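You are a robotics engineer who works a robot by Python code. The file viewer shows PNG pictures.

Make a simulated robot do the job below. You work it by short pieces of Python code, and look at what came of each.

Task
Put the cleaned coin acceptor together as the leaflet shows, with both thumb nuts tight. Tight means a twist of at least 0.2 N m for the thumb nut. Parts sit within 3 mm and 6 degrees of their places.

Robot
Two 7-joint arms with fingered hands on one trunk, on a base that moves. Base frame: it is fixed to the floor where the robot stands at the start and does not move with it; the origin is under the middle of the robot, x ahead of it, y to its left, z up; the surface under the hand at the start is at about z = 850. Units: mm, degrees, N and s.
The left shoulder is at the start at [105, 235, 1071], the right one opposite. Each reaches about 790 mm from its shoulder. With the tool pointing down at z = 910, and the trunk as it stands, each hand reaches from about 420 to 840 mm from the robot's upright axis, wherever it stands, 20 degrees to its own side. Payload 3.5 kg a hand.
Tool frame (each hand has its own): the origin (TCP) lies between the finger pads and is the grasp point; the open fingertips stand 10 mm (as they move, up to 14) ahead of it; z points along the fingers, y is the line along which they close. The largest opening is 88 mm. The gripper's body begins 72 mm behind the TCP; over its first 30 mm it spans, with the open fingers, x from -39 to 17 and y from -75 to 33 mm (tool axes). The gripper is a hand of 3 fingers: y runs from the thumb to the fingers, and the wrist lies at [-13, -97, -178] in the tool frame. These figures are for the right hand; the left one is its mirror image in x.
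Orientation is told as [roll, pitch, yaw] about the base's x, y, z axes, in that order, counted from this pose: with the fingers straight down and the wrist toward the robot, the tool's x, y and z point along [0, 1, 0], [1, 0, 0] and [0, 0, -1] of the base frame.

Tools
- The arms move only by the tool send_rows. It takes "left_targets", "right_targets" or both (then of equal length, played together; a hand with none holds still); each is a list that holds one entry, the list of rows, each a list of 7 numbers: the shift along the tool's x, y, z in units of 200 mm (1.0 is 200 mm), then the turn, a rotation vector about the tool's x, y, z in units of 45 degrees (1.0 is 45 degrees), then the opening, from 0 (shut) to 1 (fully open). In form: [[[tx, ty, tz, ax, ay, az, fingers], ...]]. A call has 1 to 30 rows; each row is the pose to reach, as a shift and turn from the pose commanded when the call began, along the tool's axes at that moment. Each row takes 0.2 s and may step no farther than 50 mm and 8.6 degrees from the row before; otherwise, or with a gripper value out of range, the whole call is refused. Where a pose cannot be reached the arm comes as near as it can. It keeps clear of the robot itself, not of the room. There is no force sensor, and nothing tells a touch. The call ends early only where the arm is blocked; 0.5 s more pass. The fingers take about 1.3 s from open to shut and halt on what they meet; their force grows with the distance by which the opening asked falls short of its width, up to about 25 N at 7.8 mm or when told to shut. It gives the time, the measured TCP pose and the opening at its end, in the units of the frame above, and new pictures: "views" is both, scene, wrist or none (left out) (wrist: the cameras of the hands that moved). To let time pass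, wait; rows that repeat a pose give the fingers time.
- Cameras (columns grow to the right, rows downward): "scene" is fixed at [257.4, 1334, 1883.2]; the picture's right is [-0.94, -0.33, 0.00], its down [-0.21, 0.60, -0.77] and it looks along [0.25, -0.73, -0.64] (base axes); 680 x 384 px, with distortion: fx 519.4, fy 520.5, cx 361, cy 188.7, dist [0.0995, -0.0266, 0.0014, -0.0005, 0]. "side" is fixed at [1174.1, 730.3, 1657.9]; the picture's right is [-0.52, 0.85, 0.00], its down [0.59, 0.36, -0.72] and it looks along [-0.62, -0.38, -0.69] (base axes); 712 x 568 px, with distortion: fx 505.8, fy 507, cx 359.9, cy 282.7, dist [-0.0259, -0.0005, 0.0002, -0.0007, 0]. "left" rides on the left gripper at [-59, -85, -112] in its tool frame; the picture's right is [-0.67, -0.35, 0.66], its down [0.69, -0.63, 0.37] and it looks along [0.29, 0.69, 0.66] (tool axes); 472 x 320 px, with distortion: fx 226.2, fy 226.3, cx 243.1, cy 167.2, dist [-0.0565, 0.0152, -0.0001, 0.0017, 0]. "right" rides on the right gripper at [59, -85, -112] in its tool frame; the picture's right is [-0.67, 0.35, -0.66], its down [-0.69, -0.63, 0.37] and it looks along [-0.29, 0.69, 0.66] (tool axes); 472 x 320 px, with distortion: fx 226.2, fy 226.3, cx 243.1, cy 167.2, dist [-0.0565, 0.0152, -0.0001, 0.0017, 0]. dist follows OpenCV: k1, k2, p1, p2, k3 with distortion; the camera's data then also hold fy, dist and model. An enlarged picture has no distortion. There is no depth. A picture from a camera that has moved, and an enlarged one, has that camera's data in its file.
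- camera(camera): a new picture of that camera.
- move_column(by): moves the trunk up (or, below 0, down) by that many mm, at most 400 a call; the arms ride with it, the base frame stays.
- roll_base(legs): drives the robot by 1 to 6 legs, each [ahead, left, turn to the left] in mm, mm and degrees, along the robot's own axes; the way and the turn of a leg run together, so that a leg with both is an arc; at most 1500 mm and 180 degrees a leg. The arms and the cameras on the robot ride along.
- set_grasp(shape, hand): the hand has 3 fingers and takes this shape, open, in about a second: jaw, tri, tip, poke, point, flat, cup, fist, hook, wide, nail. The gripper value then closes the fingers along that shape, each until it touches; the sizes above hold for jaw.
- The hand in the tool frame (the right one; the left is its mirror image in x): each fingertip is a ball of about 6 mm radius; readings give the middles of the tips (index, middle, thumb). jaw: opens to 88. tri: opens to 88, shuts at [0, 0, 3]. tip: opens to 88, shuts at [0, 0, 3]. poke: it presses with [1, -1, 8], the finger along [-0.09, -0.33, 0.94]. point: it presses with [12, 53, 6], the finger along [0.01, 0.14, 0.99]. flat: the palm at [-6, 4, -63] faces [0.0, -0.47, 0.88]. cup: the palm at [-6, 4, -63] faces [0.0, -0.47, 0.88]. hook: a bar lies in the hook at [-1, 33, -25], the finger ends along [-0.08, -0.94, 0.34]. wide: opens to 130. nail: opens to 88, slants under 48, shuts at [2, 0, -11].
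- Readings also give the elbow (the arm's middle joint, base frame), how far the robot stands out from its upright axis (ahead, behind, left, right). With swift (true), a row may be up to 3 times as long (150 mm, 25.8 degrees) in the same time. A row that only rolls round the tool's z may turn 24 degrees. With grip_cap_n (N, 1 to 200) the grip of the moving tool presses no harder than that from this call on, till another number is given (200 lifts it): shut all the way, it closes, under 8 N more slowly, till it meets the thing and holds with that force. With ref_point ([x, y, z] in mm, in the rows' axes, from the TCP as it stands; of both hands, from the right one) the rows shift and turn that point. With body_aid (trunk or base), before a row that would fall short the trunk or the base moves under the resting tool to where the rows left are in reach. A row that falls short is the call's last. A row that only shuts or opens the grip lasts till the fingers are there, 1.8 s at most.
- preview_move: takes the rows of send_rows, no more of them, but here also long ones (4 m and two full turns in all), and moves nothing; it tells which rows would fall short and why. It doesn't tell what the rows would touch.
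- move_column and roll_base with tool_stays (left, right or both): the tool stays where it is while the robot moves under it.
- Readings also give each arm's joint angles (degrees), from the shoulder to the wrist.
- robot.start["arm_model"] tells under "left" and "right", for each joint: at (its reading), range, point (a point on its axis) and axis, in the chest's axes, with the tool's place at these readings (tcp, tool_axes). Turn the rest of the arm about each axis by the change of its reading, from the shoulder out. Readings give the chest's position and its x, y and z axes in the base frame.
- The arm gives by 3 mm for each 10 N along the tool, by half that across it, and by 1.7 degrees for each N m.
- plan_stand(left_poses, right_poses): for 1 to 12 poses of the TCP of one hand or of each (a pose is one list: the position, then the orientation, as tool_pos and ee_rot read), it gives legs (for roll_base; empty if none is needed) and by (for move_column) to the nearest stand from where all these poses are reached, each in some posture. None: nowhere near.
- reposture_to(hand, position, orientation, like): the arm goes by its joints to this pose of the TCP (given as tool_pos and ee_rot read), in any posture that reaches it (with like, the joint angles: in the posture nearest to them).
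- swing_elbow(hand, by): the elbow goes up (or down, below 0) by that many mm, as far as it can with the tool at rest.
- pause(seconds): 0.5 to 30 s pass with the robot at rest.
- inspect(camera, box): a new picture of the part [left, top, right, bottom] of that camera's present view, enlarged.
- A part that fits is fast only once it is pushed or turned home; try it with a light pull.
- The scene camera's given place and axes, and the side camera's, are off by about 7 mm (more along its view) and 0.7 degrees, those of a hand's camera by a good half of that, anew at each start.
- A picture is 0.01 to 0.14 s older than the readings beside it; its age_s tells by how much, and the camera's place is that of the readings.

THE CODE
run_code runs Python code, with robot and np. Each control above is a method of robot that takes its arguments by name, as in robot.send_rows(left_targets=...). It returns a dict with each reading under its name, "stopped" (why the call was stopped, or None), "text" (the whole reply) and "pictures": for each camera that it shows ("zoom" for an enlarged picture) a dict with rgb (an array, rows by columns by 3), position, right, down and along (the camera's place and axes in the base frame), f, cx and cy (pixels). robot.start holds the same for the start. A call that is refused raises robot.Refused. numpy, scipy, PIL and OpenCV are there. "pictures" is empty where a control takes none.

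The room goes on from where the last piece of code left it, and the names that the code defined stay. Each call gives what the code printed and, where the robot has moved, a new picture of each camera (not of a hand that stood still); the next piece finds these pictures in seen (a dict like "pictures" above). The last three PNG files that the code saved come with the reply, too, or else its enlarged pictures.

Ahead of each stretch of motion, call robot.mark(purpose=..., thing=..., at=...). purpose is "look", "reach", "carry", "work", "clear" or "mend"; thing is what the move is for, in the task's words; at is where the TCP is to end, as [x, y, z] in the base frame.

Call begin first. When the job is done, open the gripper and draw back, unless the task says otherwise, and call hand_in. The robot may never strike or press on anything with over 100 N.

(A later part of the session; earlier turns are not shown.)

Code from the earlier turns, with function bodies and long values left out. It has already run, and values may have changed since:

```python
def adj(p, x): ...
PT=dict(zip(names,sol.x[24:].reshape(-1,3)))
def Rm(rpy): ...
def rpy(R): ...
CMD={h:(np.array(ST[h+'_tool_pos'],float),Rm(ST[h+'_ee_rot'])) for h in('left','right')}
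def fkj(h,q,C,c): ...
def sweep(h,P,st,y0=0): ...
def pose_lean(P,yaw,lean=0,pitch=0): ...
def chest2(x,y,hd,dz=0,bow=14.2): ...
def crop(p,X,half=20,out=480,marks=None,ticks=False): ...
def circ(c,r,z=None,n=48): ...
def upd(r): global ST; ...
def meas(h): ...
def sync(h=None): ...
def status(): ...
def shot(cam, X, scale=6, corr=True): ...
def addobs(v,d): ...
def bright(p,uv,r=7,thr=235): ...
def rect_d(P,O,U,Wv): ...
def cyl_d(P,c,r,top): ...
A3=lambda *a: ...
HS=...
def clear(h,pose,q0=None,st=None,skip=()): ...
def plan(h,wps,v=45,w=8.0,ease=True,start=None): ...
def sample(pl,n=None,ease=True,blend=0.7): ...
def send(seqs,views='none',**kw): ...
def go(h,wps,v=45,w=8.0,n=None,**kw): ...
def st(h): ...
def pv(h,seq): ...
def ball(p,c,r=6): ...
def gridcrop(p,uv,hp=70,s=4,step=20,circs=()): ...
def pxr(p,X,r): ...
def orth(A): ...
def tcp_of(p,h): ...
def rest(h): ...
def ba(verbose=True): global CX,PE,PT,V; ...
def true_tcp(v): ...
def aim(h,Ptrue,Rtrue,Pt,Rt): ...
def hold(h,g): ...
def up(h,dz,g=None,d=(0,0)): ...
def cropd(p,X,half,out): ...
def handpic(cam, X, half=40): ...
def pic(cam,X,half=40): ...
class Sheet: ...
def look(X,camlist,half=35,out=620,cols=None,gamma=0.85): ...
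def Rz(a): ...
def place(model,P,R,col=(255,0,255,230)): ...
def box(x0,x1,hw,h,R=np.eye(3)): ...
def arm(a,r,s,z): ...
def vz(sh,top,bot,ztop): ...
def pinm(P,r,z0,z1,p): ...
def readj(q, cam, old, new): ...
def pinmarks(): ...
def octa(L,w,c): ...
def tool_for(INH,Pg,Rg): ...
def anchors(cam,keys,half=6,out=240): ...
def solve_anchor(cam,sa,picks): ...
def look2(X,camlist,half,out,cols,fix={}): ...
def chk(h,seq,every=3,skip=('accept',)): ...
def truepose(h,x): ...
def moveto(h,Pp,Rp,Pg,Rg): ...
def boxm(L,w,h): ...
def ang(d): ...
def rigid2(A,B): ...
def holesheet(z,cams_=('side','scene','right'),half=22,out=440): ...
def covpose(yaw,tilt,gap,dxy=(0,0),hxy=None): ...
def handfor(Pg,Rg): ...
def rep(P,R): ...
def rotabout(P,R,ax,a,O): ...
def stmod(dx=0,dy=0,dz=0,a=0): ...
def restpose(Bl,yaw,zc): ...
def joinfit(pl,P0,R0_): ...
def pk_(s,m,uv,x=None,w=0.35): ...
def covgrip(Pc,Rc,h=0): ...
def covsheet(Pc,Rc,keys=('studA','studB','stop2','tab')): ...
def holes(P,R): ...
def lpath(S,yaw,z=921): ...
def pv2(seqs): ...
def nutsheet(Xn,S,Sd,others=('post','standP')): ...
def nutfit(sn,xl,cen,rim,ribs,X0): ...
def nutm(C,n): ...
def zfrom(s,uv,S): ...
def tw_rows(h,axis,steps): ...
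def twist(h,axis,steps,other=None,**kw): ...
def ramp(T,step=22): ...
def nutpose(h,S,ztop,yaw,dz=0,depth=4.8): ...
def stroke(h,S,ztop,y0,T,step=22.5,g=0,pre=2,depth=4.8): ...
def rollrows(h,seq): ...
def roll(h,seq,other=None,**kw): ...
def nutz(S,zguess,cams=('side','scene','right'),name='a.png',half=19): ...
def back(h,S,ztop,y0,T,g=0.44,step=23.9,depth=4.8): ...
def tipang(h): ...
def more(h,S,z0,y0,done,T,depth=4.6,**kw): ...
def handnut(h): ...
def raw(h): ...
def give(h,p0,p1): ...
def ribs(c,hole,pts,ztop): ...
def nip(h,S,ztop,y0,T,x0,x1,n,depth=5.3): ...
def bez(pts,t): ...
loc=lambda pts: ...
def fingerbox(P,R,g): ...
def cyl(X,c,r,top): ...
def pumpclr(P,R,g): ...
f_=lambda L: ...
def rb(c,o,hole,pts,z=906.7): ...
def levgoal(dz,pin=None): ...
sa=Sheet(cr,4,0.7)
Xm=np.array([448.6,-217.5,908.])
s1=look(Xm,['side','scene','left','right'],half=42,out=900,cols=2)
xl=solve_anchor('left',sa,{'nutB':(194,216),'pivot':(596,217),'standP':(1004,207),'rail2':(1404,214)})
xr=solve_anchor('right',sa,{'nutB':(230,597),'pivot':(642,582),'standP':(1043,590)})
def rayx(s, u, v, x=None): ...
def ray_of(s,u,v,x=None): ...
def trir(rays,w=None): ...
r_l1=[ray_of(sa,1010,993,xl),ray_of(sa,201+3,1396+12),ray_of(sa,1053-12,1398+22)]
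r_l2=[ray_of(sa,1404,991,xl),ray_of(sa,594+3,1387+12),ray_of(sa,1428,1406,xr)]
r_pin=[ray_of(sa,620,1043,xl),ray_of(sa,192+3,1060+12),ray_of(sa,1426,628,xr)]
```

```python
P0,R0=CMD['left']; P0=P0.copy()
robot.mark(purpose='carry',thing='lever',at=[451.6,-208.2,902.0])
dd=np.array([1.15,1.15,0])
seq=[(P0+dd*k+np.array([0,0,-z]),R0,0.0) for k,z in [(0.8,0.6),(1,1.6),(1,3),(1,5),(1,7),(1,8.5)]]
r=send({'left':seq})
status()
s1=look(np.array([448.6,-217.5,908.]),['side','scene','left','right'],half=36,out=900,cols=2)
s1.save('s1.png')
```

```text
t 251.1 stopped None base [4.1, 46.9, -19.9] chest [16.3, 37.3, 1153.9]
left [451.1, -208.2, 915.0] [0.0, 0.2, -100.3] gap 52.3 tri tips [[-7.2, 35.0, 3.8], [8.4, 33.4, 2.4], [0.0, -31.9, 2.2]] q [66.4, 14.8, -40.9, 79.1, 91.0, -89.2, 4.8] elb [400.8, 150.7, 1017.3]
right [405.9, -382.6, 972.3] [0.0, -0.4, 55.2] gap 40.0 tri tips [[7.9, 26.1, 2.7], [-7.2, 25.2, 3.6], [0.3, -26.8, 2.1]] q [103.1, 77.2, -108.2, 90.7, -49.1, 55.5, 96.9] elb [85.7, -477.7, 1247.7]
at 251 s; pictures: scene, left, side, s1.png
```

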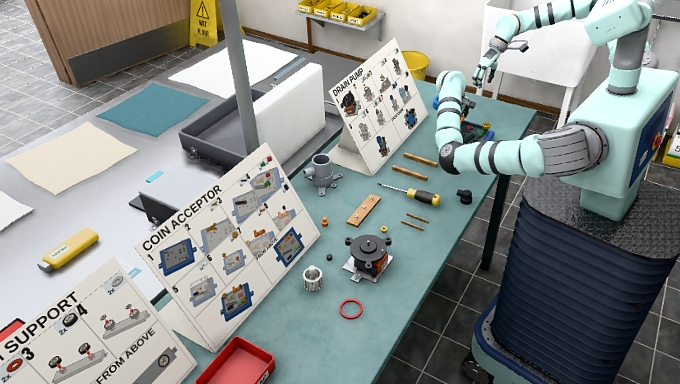

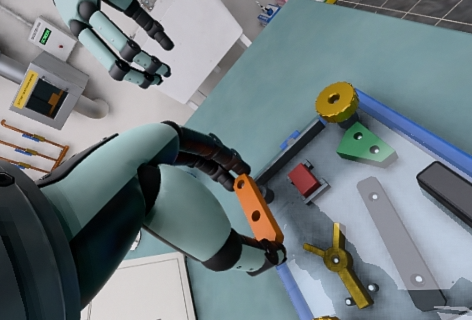

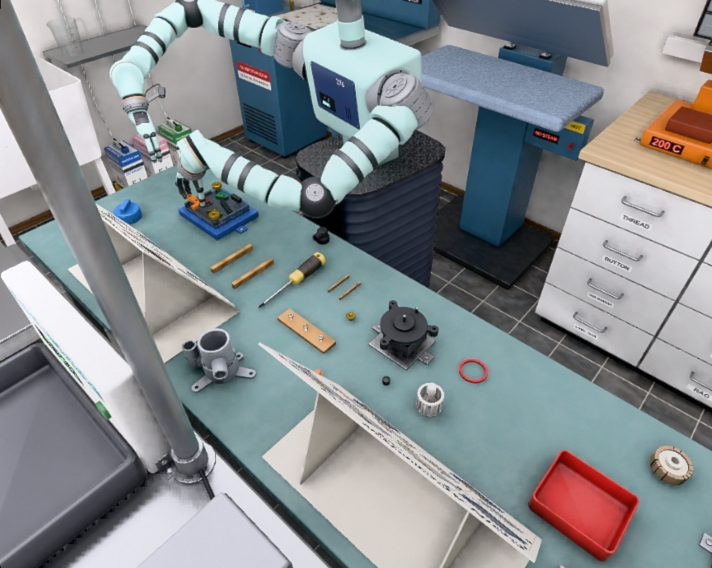

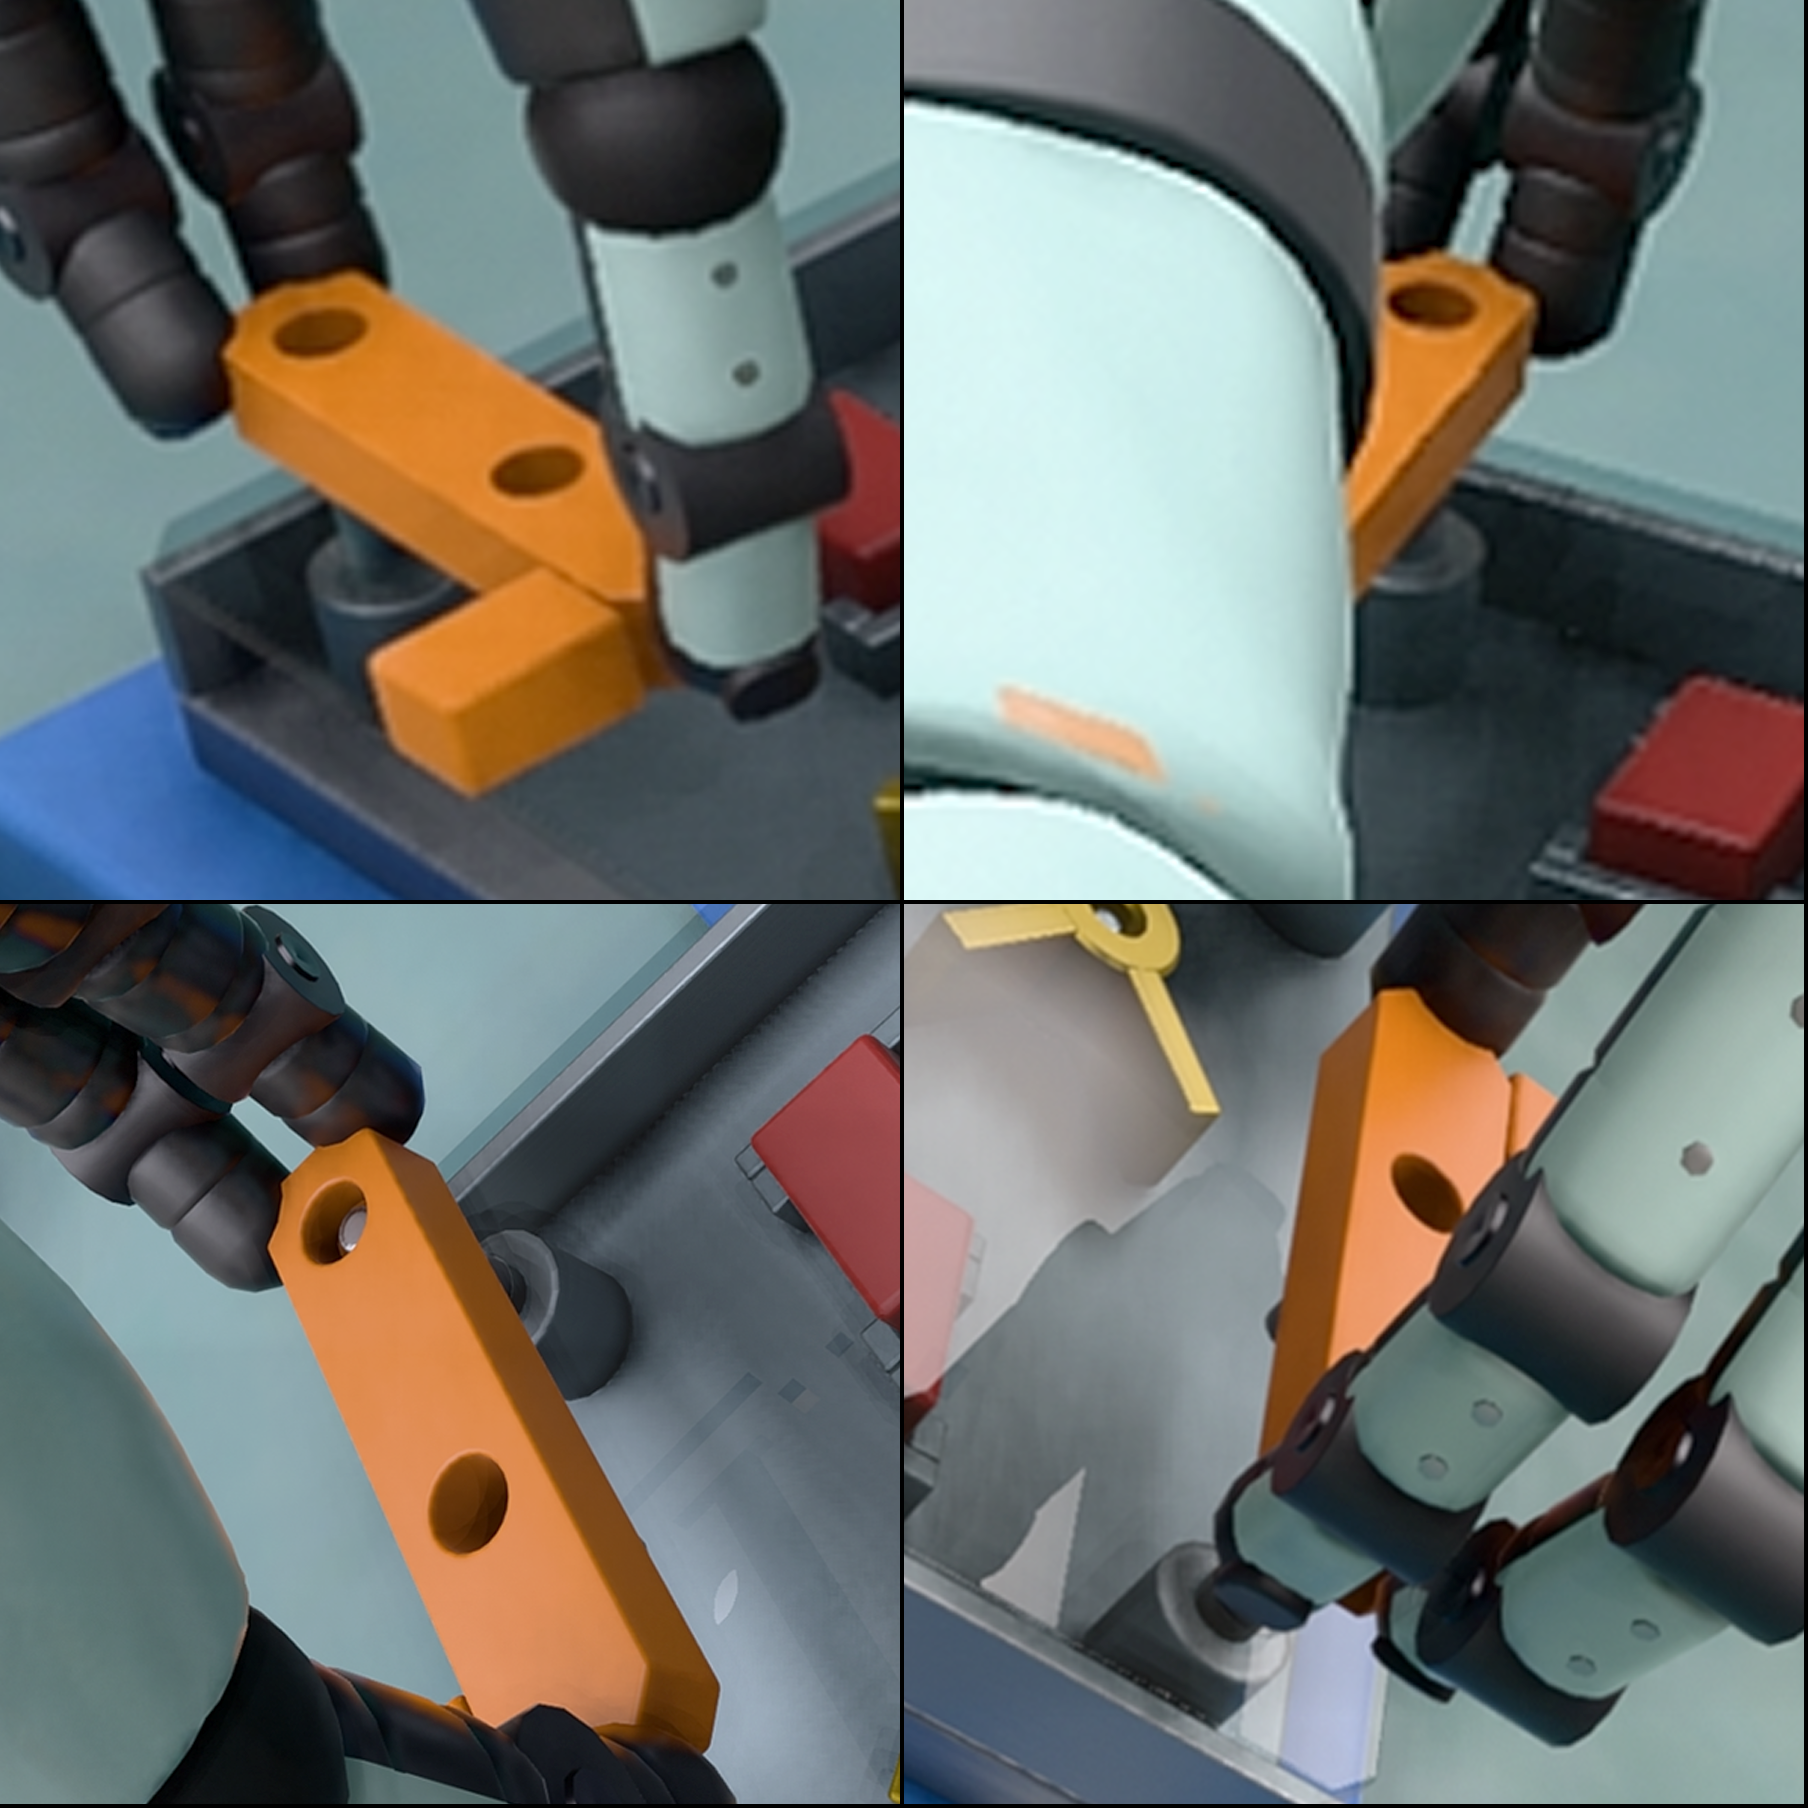

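```python
P0,R0=CMD['left']; P0=P0.copy()
seq=[(P0+np.array([0.2*k,0,-z]),R0,0.0) for k,z in [(0.3,1.5),(0.7,3.5),(1,5.5),(1,7.5),(1,9.2),(1,10.4),(1,11.0)]]
r=send({'left':seq})
status()
s1=look(np.array([448.6,-214,901.]),['side','scene','left','right'],half=38,out=900,cols=2)
s1.save('s1.png')
```

```text
t 252.6 stopped None base [4.1, 46.9, -19.9] chest [16.1, 37.3, 1154.0]
left [451.7, -208.5, 902.1] [0.1, 0.1, -100.3] gap 52.3 tri tips [[-7.2, 35.0, 3.8], [8.4, 33.4, 2.4], [0.0, -31.9, 2.2]] q [65.2, 14.5, -41.2, 78.8, 89.8, -88.0, 3.5] elb [398.2, 151.5, 1010.5]
right [405.9, -382.6, 972.4] [0.0, -0.4, 55.2] gap 40.0 tri tips [[7.9, 26.1, 2.7], [-7.2, 25.2, 3.6], [0.3, -26.8, 2.1]] q [103.1, 77.1, -108.2, 90.6, -49.1, 55.5, 96.9] elb [85.7, -477.7, 1247.7]
at 253 s; pictures: scene, left, side, s1.png
```

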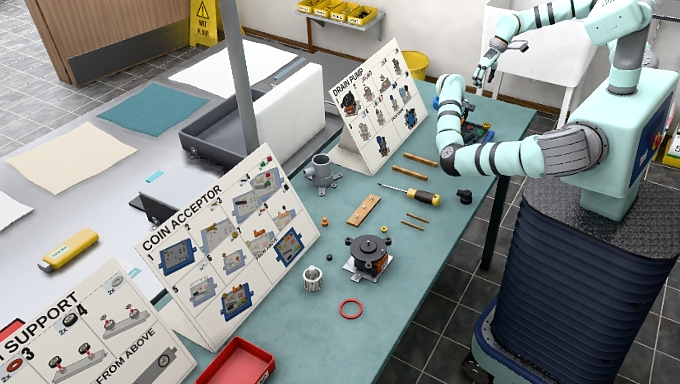

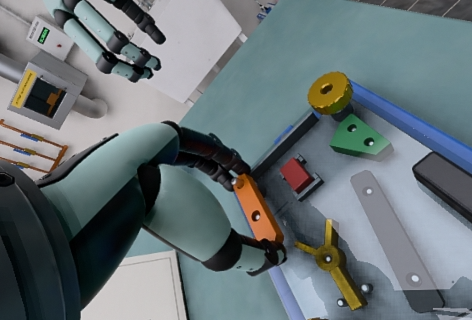

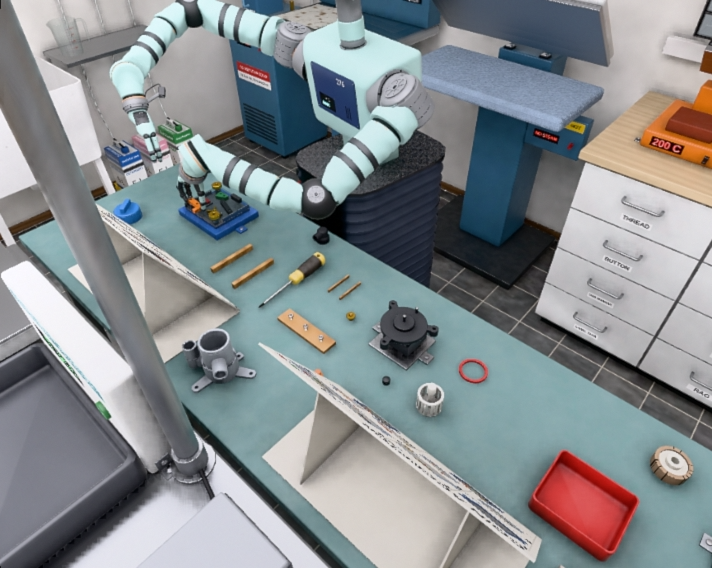

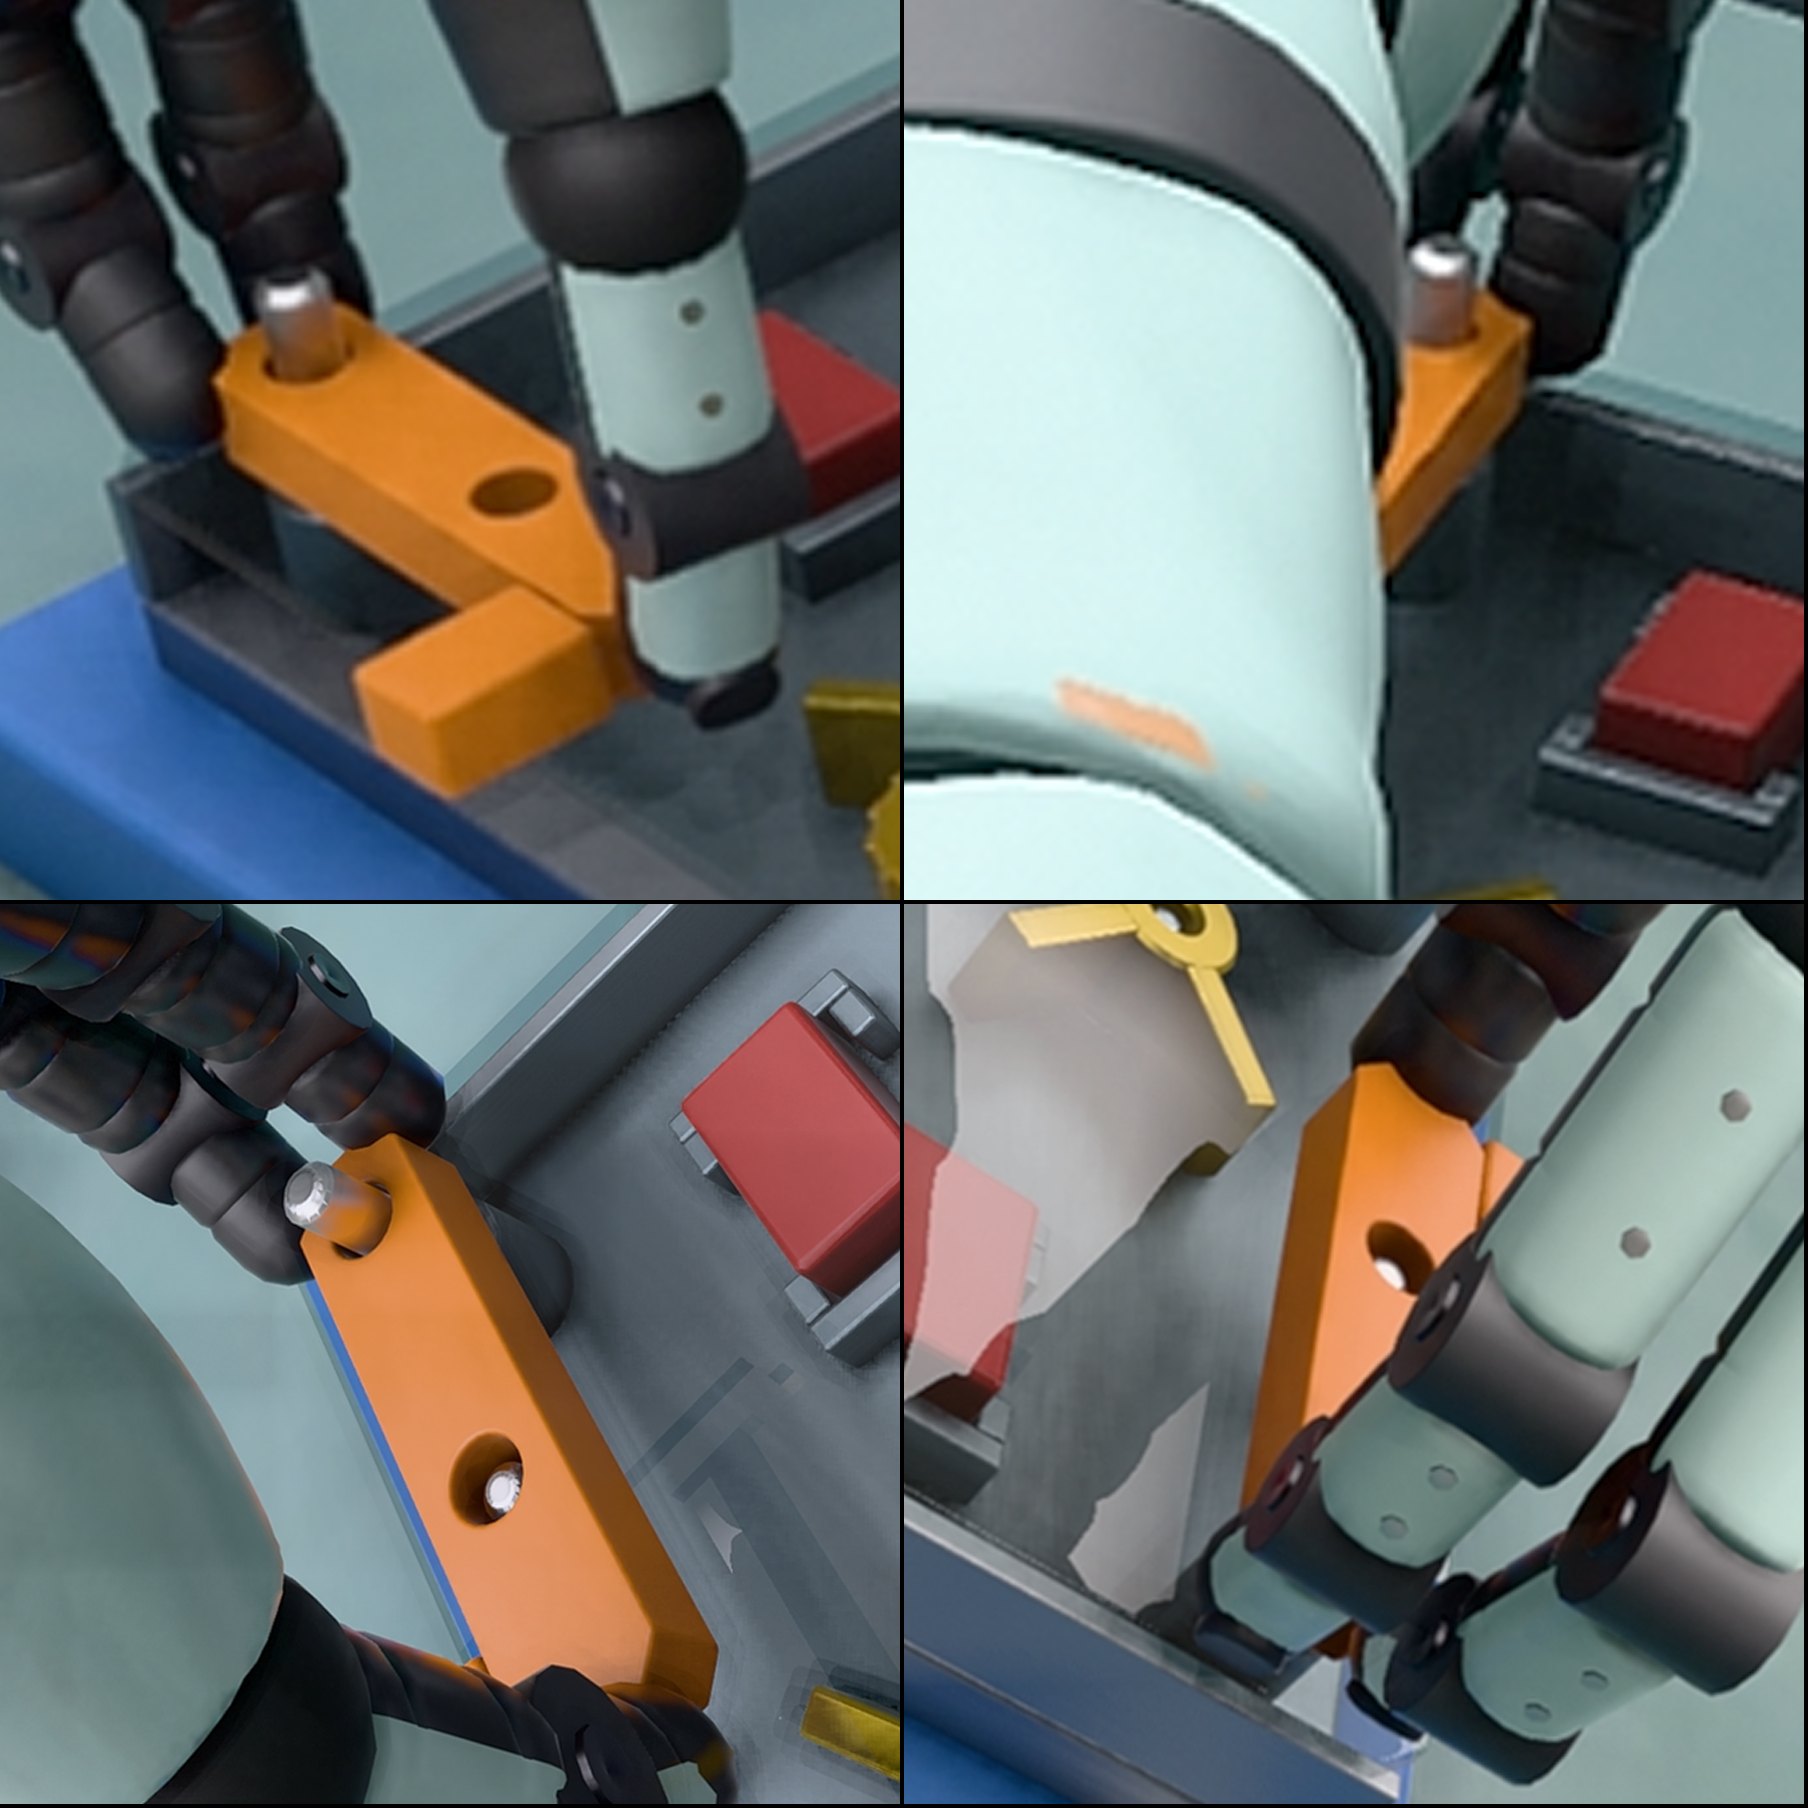

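```python
s2=look(PT['cap'],['side','scene'],half=22,out=900,cols=2)
s2.save('s2.png')
z=robot.inspect(camera='scene',box=[215,160,325,290])
from PIL import Image
im=Image.fromarray(z['pictures']['zoom']['rgb']); print(im.size)
im.resize((im.width*2,im.height*2),Image.LANCZOS).save('leaf.png')
s3=look(PT['cap'],['side','scene'],half=150,out=900,cols=2)
s3.save('s3.png')
```

```text
(680, 385)
at 253 s; pictures: s2.png, leaf.png, s3.png
```

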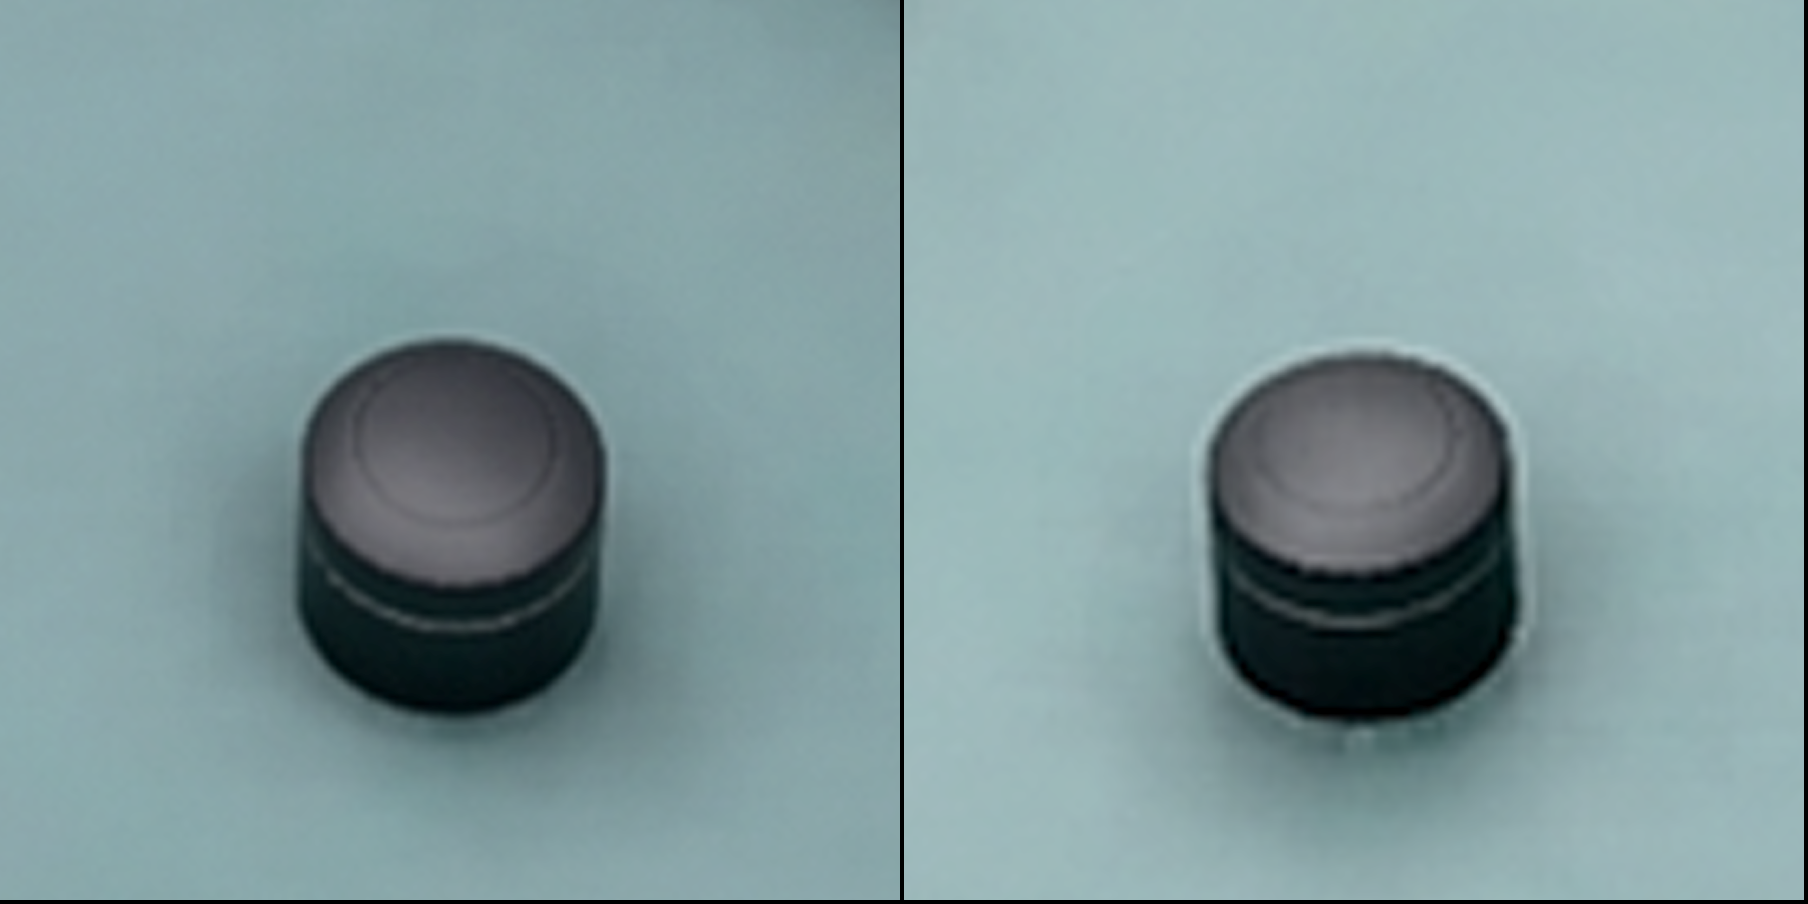

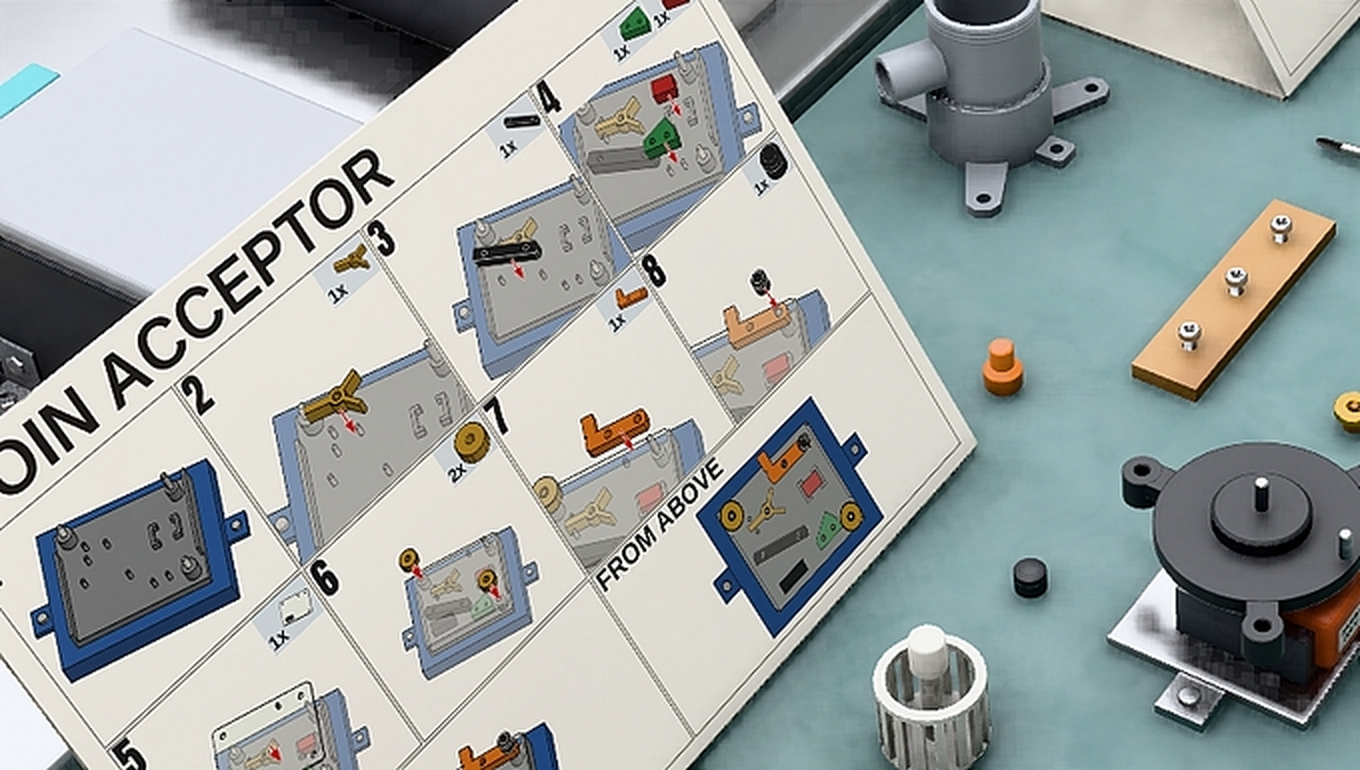

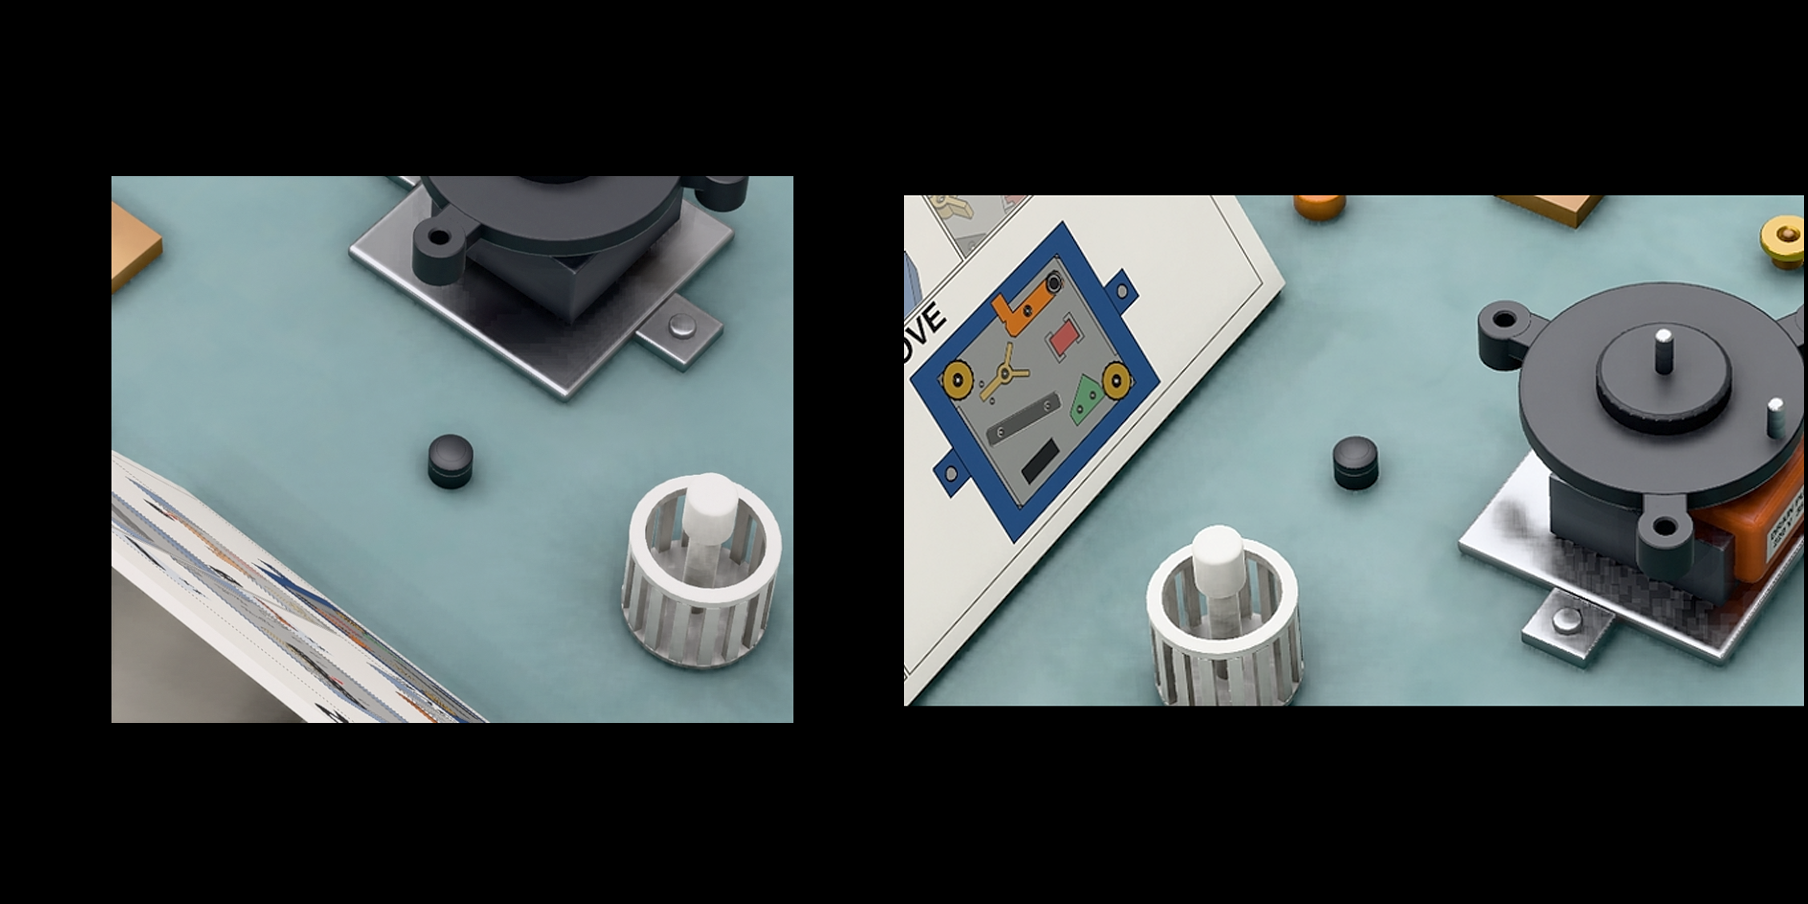

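```python
def ring(c,r,n=48):
    t=np.linspace(0,2*np.pi,n); return np.stack([c[0]+r*np.cos(t),c[1]+r*np.sin(t),np.full(n,c[2])],1)
# ellipse centres: rim (top of the cylinder), inner ring, bottom
for nm,a,b in [('rim',(453,466),(1359,466)),('inner',(454,446),(1358,445)),('bottom',(449,597),(1367,612))]:
    X,e=trir([ray_of(s2,*a),ray_of(s2,*b)]);print(nm,X.round(2),e)
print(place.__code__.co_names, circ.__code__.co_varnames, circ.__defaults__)
m=place([ring((0,0,0),7.5),ring((0,0,9.8),7.5),ring((0,0,11.3),4.9)],np.array([655.3,474.9,850.8]),np.eye(3))
s2.save('s2.png',m)
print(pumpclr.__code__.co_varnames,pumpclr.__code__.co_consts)
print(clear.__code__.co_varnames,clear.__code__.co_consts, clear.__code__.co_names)
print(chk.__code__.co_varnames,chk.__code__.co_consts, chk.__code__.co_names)
```

```text
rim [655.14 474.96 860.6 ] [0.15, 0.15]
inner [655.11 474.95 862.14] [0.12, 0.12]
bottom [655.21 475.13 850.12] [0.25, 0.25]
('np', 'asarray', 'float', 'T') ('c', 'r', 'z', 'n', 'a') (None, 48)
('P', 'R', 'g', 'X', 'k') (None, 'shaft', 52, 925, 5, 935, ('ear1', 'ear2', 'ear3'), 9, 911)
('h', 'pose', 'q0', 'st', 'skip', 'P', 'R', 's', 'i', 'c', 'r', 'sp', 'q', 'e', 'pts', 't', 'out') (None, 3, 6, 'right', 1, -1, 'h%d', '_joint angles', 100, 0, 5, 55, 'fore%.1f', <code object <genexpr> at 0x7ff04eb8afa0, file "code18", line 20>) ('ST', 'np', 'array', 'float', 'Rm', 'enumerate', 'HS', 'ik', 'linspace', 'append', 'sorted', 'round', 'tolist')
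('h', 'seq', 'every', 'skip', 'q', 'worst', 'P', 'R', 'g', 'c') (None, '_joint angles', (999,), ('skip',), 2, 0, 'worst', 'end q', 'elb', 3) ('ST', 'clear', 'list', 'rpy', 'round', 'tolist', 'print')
at 253 s; pictures: s2.png
```

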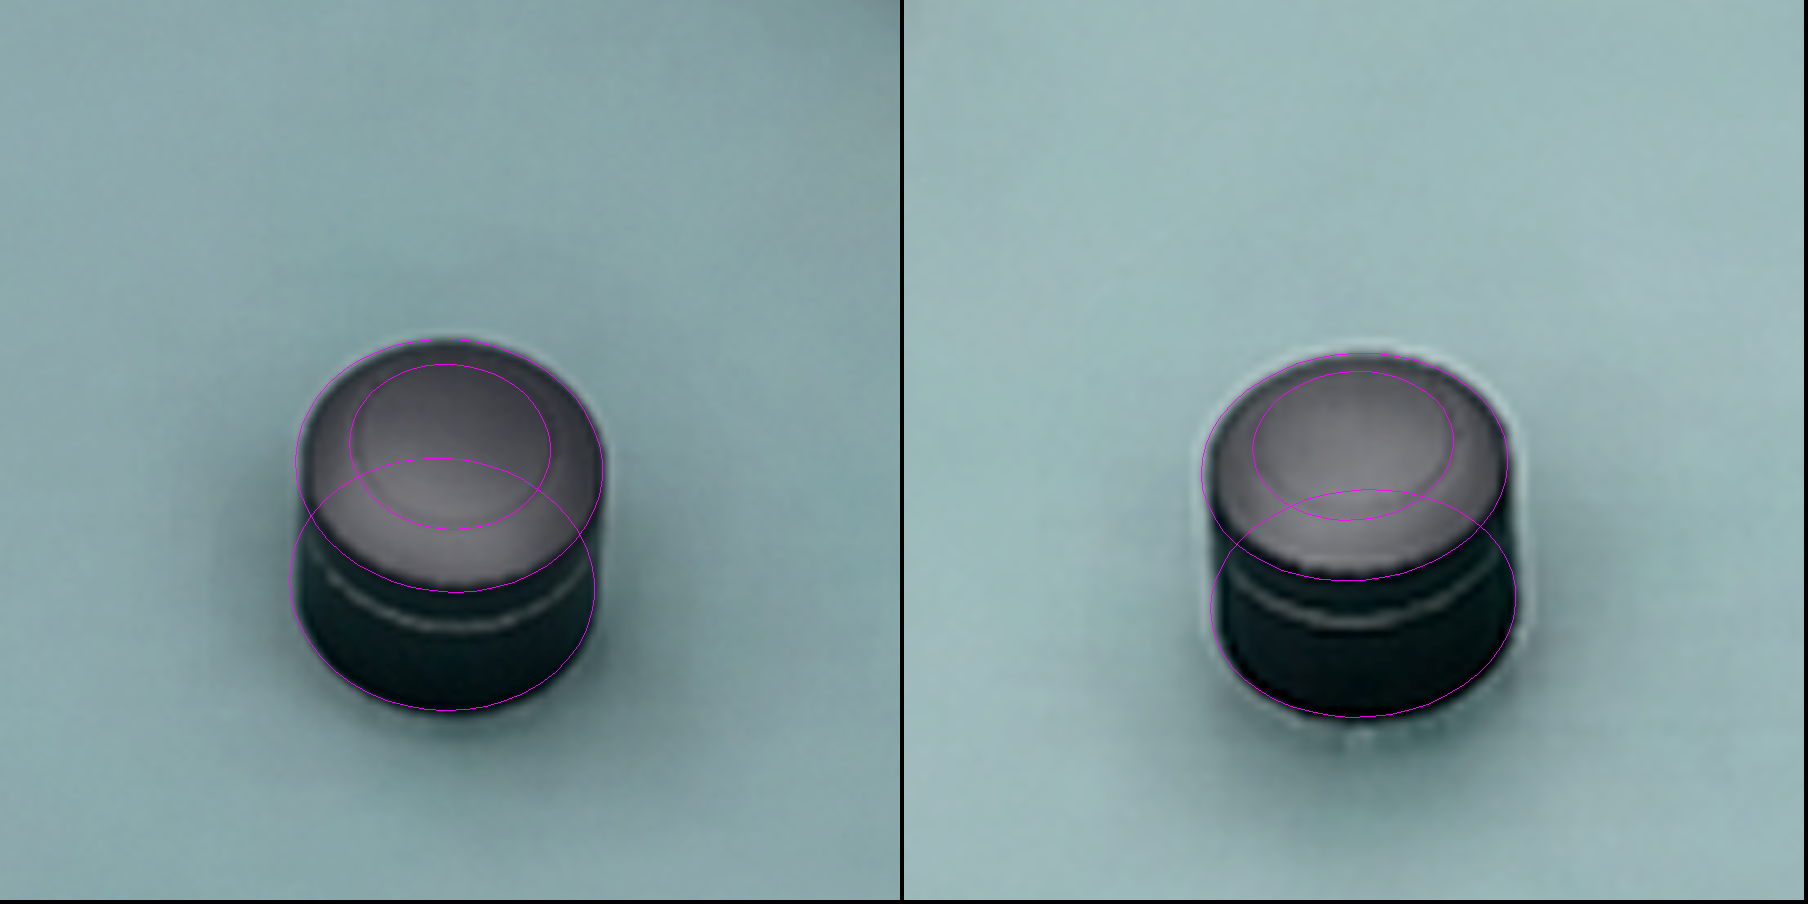

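```python
CAP=np.array([655.15,475.0,850.8])
for yaw in [20,0,-20,-40,-60,-80,-100]:
    pose=[CAP[0],CAP[1],859.0,0,0,yaw]
    c=clear('left',pose)
    print(yaw,'pump',pumpclr(np.array(pose[:3]),Rm(pose[3:]),0.36),c)
for yaw in [0,-20,-40,-60,-80,-100]:
    pose=[445.9,-232.1,910.0,0,0,yaw]
    print(yaw,clear('left',pose))
print(HS)
```

```text
20 pump 21 ([(16, 'pump', 'h5'), (20, 'pump', 'h0'), (20, 'pump', 'h3')], np.float64(17.6), [56.0, 64.0, -22.0, 7.0, 134.0, -111.0, -77.0], [394.0, 407.0, 1096.0])
0 pump 8 ([(10, 'pump', 'h0'), (15, 'pump', 'h2'), (19, 'pump', 'h5')], np.float64(36.6), [61.0, 63.0, -35.0, 4.0, 142.0, -119.0, -90.0], [413.0, 379.0, 1108.0])
-20 pump 3 ([(1, 'pump', 'h0'), (4, 'pump', 'h2'), (15, 'pump', 'h1')], np.float64(49.2), [62.0, 62.0, -28.0, 7.0, 132.0, -130.0, -97.0], [401.0, 397.0, 1099.0])
-40 pump 8 ([(-5, 'pump', 'h0'), (-4, 'pump', 'h2'), (5, 'pump', 'h1')], np.float64(55.2), [59.0, 62.0, -28.0, 17.0, 131.0, -138.0, -105.0], [422.0, 362.0, 1113.0])
-60 pump 9 ([(-10, 'pump', 'h2'), (-8, 'pump', 'h0'), (-4, 'pump', 'h1')], np.float64(54.0), [65.0, 63.0, -63.0, 17.0, 147.0, -135.0, -125.0], [427.0, 347.0, 1107.0])
-80 pump 0 ([(-10, 'pump', 'h1'), (-9, 'pump', 'h2'), (-7, 'pump', 'h0')], np.float64(45.7), [69.0, 62.0, -77.0, 18.0, 146.0, -132.0, -144.0], [431.0, 335.0, 1104.0])
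-100 pump 9 ([(-10, 'pump', 'h1'), (-4, 'pump', 'h2'), (-1, 'pump', 'h0')], np.float64(31.2), [71.0, 52.0, -93.0, 4.0, 146.0, -128.0, -171.0], [431.0, 335.0, 1106.0])
0 ([(24, 'accept', 'h2'), (29, 'accept', 'h4'), (57, 'accept', 'h0')], np.float64(0.0), [68.0, 11.0, -41.0, 73.0, 89.0, -87.0, 2.0], [393.0, 128.0, 1020.0])
-20 ([(24, 'accept', 'h2'), (29, 'accept', 'h4'), (57, 'accept', 'h0')], np.float64(0.0), [73.0, 8.0, -39.0, 61.0, 104.0, -95.0, -21.0], [392.0, 104.0, 1039.0])
-40 ([(24, 'accept', 'h2'), (29, 'accept', 'h4'), (57, 'accept', 'h0')], np.float64(0.0), [80.0, 2.0, -37.0, 42.0, 116.0, -107.0, -41.0], [382.0, 66.0, 1071.0])
-60 ([(24, 'accept', 'h2'), (29, 'accept', 'h4'), (57, 'accept', 'h0')], np.float64(7.0), [95.0, -6.0, -55.0, 11.0, 141.0, -115.0, -68.0], [348.0, 11.0, 1128.0])
-80 ([(24, 'accept', 'h2'), (29, 'accept', 'h4'), (57, 'accept', 'h0')], np.float64(26.1), [98.0, -10.0, -51.0, 5.0, 140.0, -126.0, -81.0], [346.0, 9.0, 1127.0])
-100 ([(24, 'accept', 'h2'), (29, 'accept', 'h4'), (57, 'accept', 'h0')], np.float64(40.1), [93.0, -11.0, -28.0, 16.0, 119.0, -142.0, -82.0], [325.0, -10.0, 1143.0])
[((3, 28, -70), 13), ((-12, 28, -70), 13), ((0, 32, -35), 11), ((0, -35, -80), 20), ((0, -32, -40), 11), ((-4, -10, -88), 24), ((-13, -55, -122), 44), ((-13, -80, -156), 46), ((-13, -97, -178), 52), ((59, -85, -112), 26)]
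at 253 s; pictures: none, as the robot has not moved
```

```python
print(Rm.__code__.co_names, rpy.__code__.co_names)
R0=np.array([[0,1,0],[1,0,0],[0,0,-1.]])
print(CMD['left'][0], rpy(CMD['left'][1]), CMD['right'][0], rpy(CMD['right'][1]))
import types
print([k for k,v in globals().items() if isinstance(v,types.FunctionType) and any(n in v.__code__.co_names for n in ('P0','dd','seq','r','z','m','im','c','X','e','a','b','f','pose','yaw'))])
for yaw in [40,20,0,-20,-40,-60,-80]:
    pose=[CAP[0],CAP[1],859.0,0,0,yaw]
    c=clear('left',pose)
    print(yaw,'pump',pumpclr(np.array(pose[:3]),Rm(pose[3:]),0.36),c)
for yaw in [0,-20,-40,-60,-80,-100]:
    pose=[445.9,-232.1,910.0,0,0,yaw]
    print(yaw,clear('left',pose))
```

```text
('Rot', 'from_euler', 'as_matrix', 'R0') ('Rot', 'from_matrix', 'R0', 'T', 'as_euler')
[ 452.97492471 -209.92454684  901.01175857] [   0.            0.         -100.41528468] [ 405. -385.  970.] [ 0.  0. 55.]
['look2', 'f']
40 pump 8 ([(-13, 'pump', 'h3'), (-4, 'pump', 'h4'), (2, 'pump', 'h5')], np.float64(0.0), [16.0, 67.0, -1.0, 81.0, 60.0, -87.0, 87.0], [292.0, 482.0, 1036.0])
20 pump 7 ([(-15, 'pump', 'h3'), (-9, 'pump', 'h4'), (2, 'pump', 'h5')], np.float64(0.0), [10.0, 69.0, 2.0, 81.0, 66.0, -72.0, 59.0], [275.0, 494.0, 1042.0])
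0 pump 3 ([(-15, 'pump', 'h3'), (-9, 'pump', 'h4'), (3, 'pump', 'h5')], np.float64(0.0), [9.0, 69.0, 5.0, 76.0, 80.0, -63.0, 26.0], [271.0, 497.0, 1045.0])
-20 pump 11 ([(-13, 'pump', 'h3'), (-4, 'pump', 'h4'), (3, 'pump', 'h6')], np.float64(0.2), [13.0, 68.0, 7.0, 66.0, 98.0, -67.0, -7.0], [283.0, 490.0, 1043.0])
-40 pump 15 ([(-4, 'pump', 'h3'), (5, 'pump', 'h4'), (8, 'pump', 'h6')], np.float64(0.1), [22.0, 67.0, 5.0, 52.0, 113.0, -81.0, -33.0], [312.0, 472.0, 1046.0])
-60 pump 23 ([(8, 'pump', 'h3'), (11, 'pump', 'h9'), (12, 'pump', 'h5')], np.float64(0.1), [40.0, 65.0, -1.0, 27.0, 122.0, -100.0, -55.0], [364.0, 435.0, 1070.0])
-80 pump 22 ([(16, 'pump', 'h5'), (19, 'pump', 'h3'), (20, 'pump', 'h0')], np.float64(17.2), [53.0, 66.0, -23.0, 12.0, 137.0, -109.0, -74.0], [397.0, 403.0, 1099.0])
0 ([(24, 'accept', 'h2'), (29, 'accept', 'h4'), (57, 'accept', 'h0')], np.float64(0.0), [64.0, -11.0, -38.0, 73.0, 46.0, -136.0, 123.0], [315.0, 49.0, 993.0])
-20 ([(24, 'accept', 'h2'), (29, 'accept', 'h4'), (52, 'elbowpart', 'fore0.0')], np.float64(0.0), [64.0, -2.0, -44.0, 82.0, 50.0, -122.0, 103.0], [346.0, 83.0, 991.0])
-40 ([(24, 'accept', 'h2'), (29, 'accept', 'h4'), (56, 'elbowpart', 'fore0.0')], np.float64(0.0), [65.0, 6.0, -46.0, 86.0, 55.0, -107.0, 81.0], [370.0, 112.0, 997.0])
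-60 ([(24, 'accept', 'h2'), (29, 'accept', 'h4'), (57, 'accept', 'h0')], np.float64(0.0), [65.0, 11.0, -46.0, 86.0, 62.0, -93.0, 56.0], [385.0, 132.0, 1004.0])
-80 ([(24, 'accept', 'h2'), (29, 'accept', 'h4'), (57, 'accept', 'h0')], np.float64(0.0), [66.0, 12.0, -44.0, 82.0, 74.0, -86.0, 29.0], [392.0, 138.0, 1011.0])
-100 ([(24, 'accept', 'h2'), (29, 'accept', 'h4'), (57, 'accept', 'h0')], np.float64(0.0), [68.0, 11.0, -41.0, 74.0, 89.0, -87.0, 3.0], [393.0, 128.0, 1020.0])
at 253 s; pictures: none, as the robot has not moved
```

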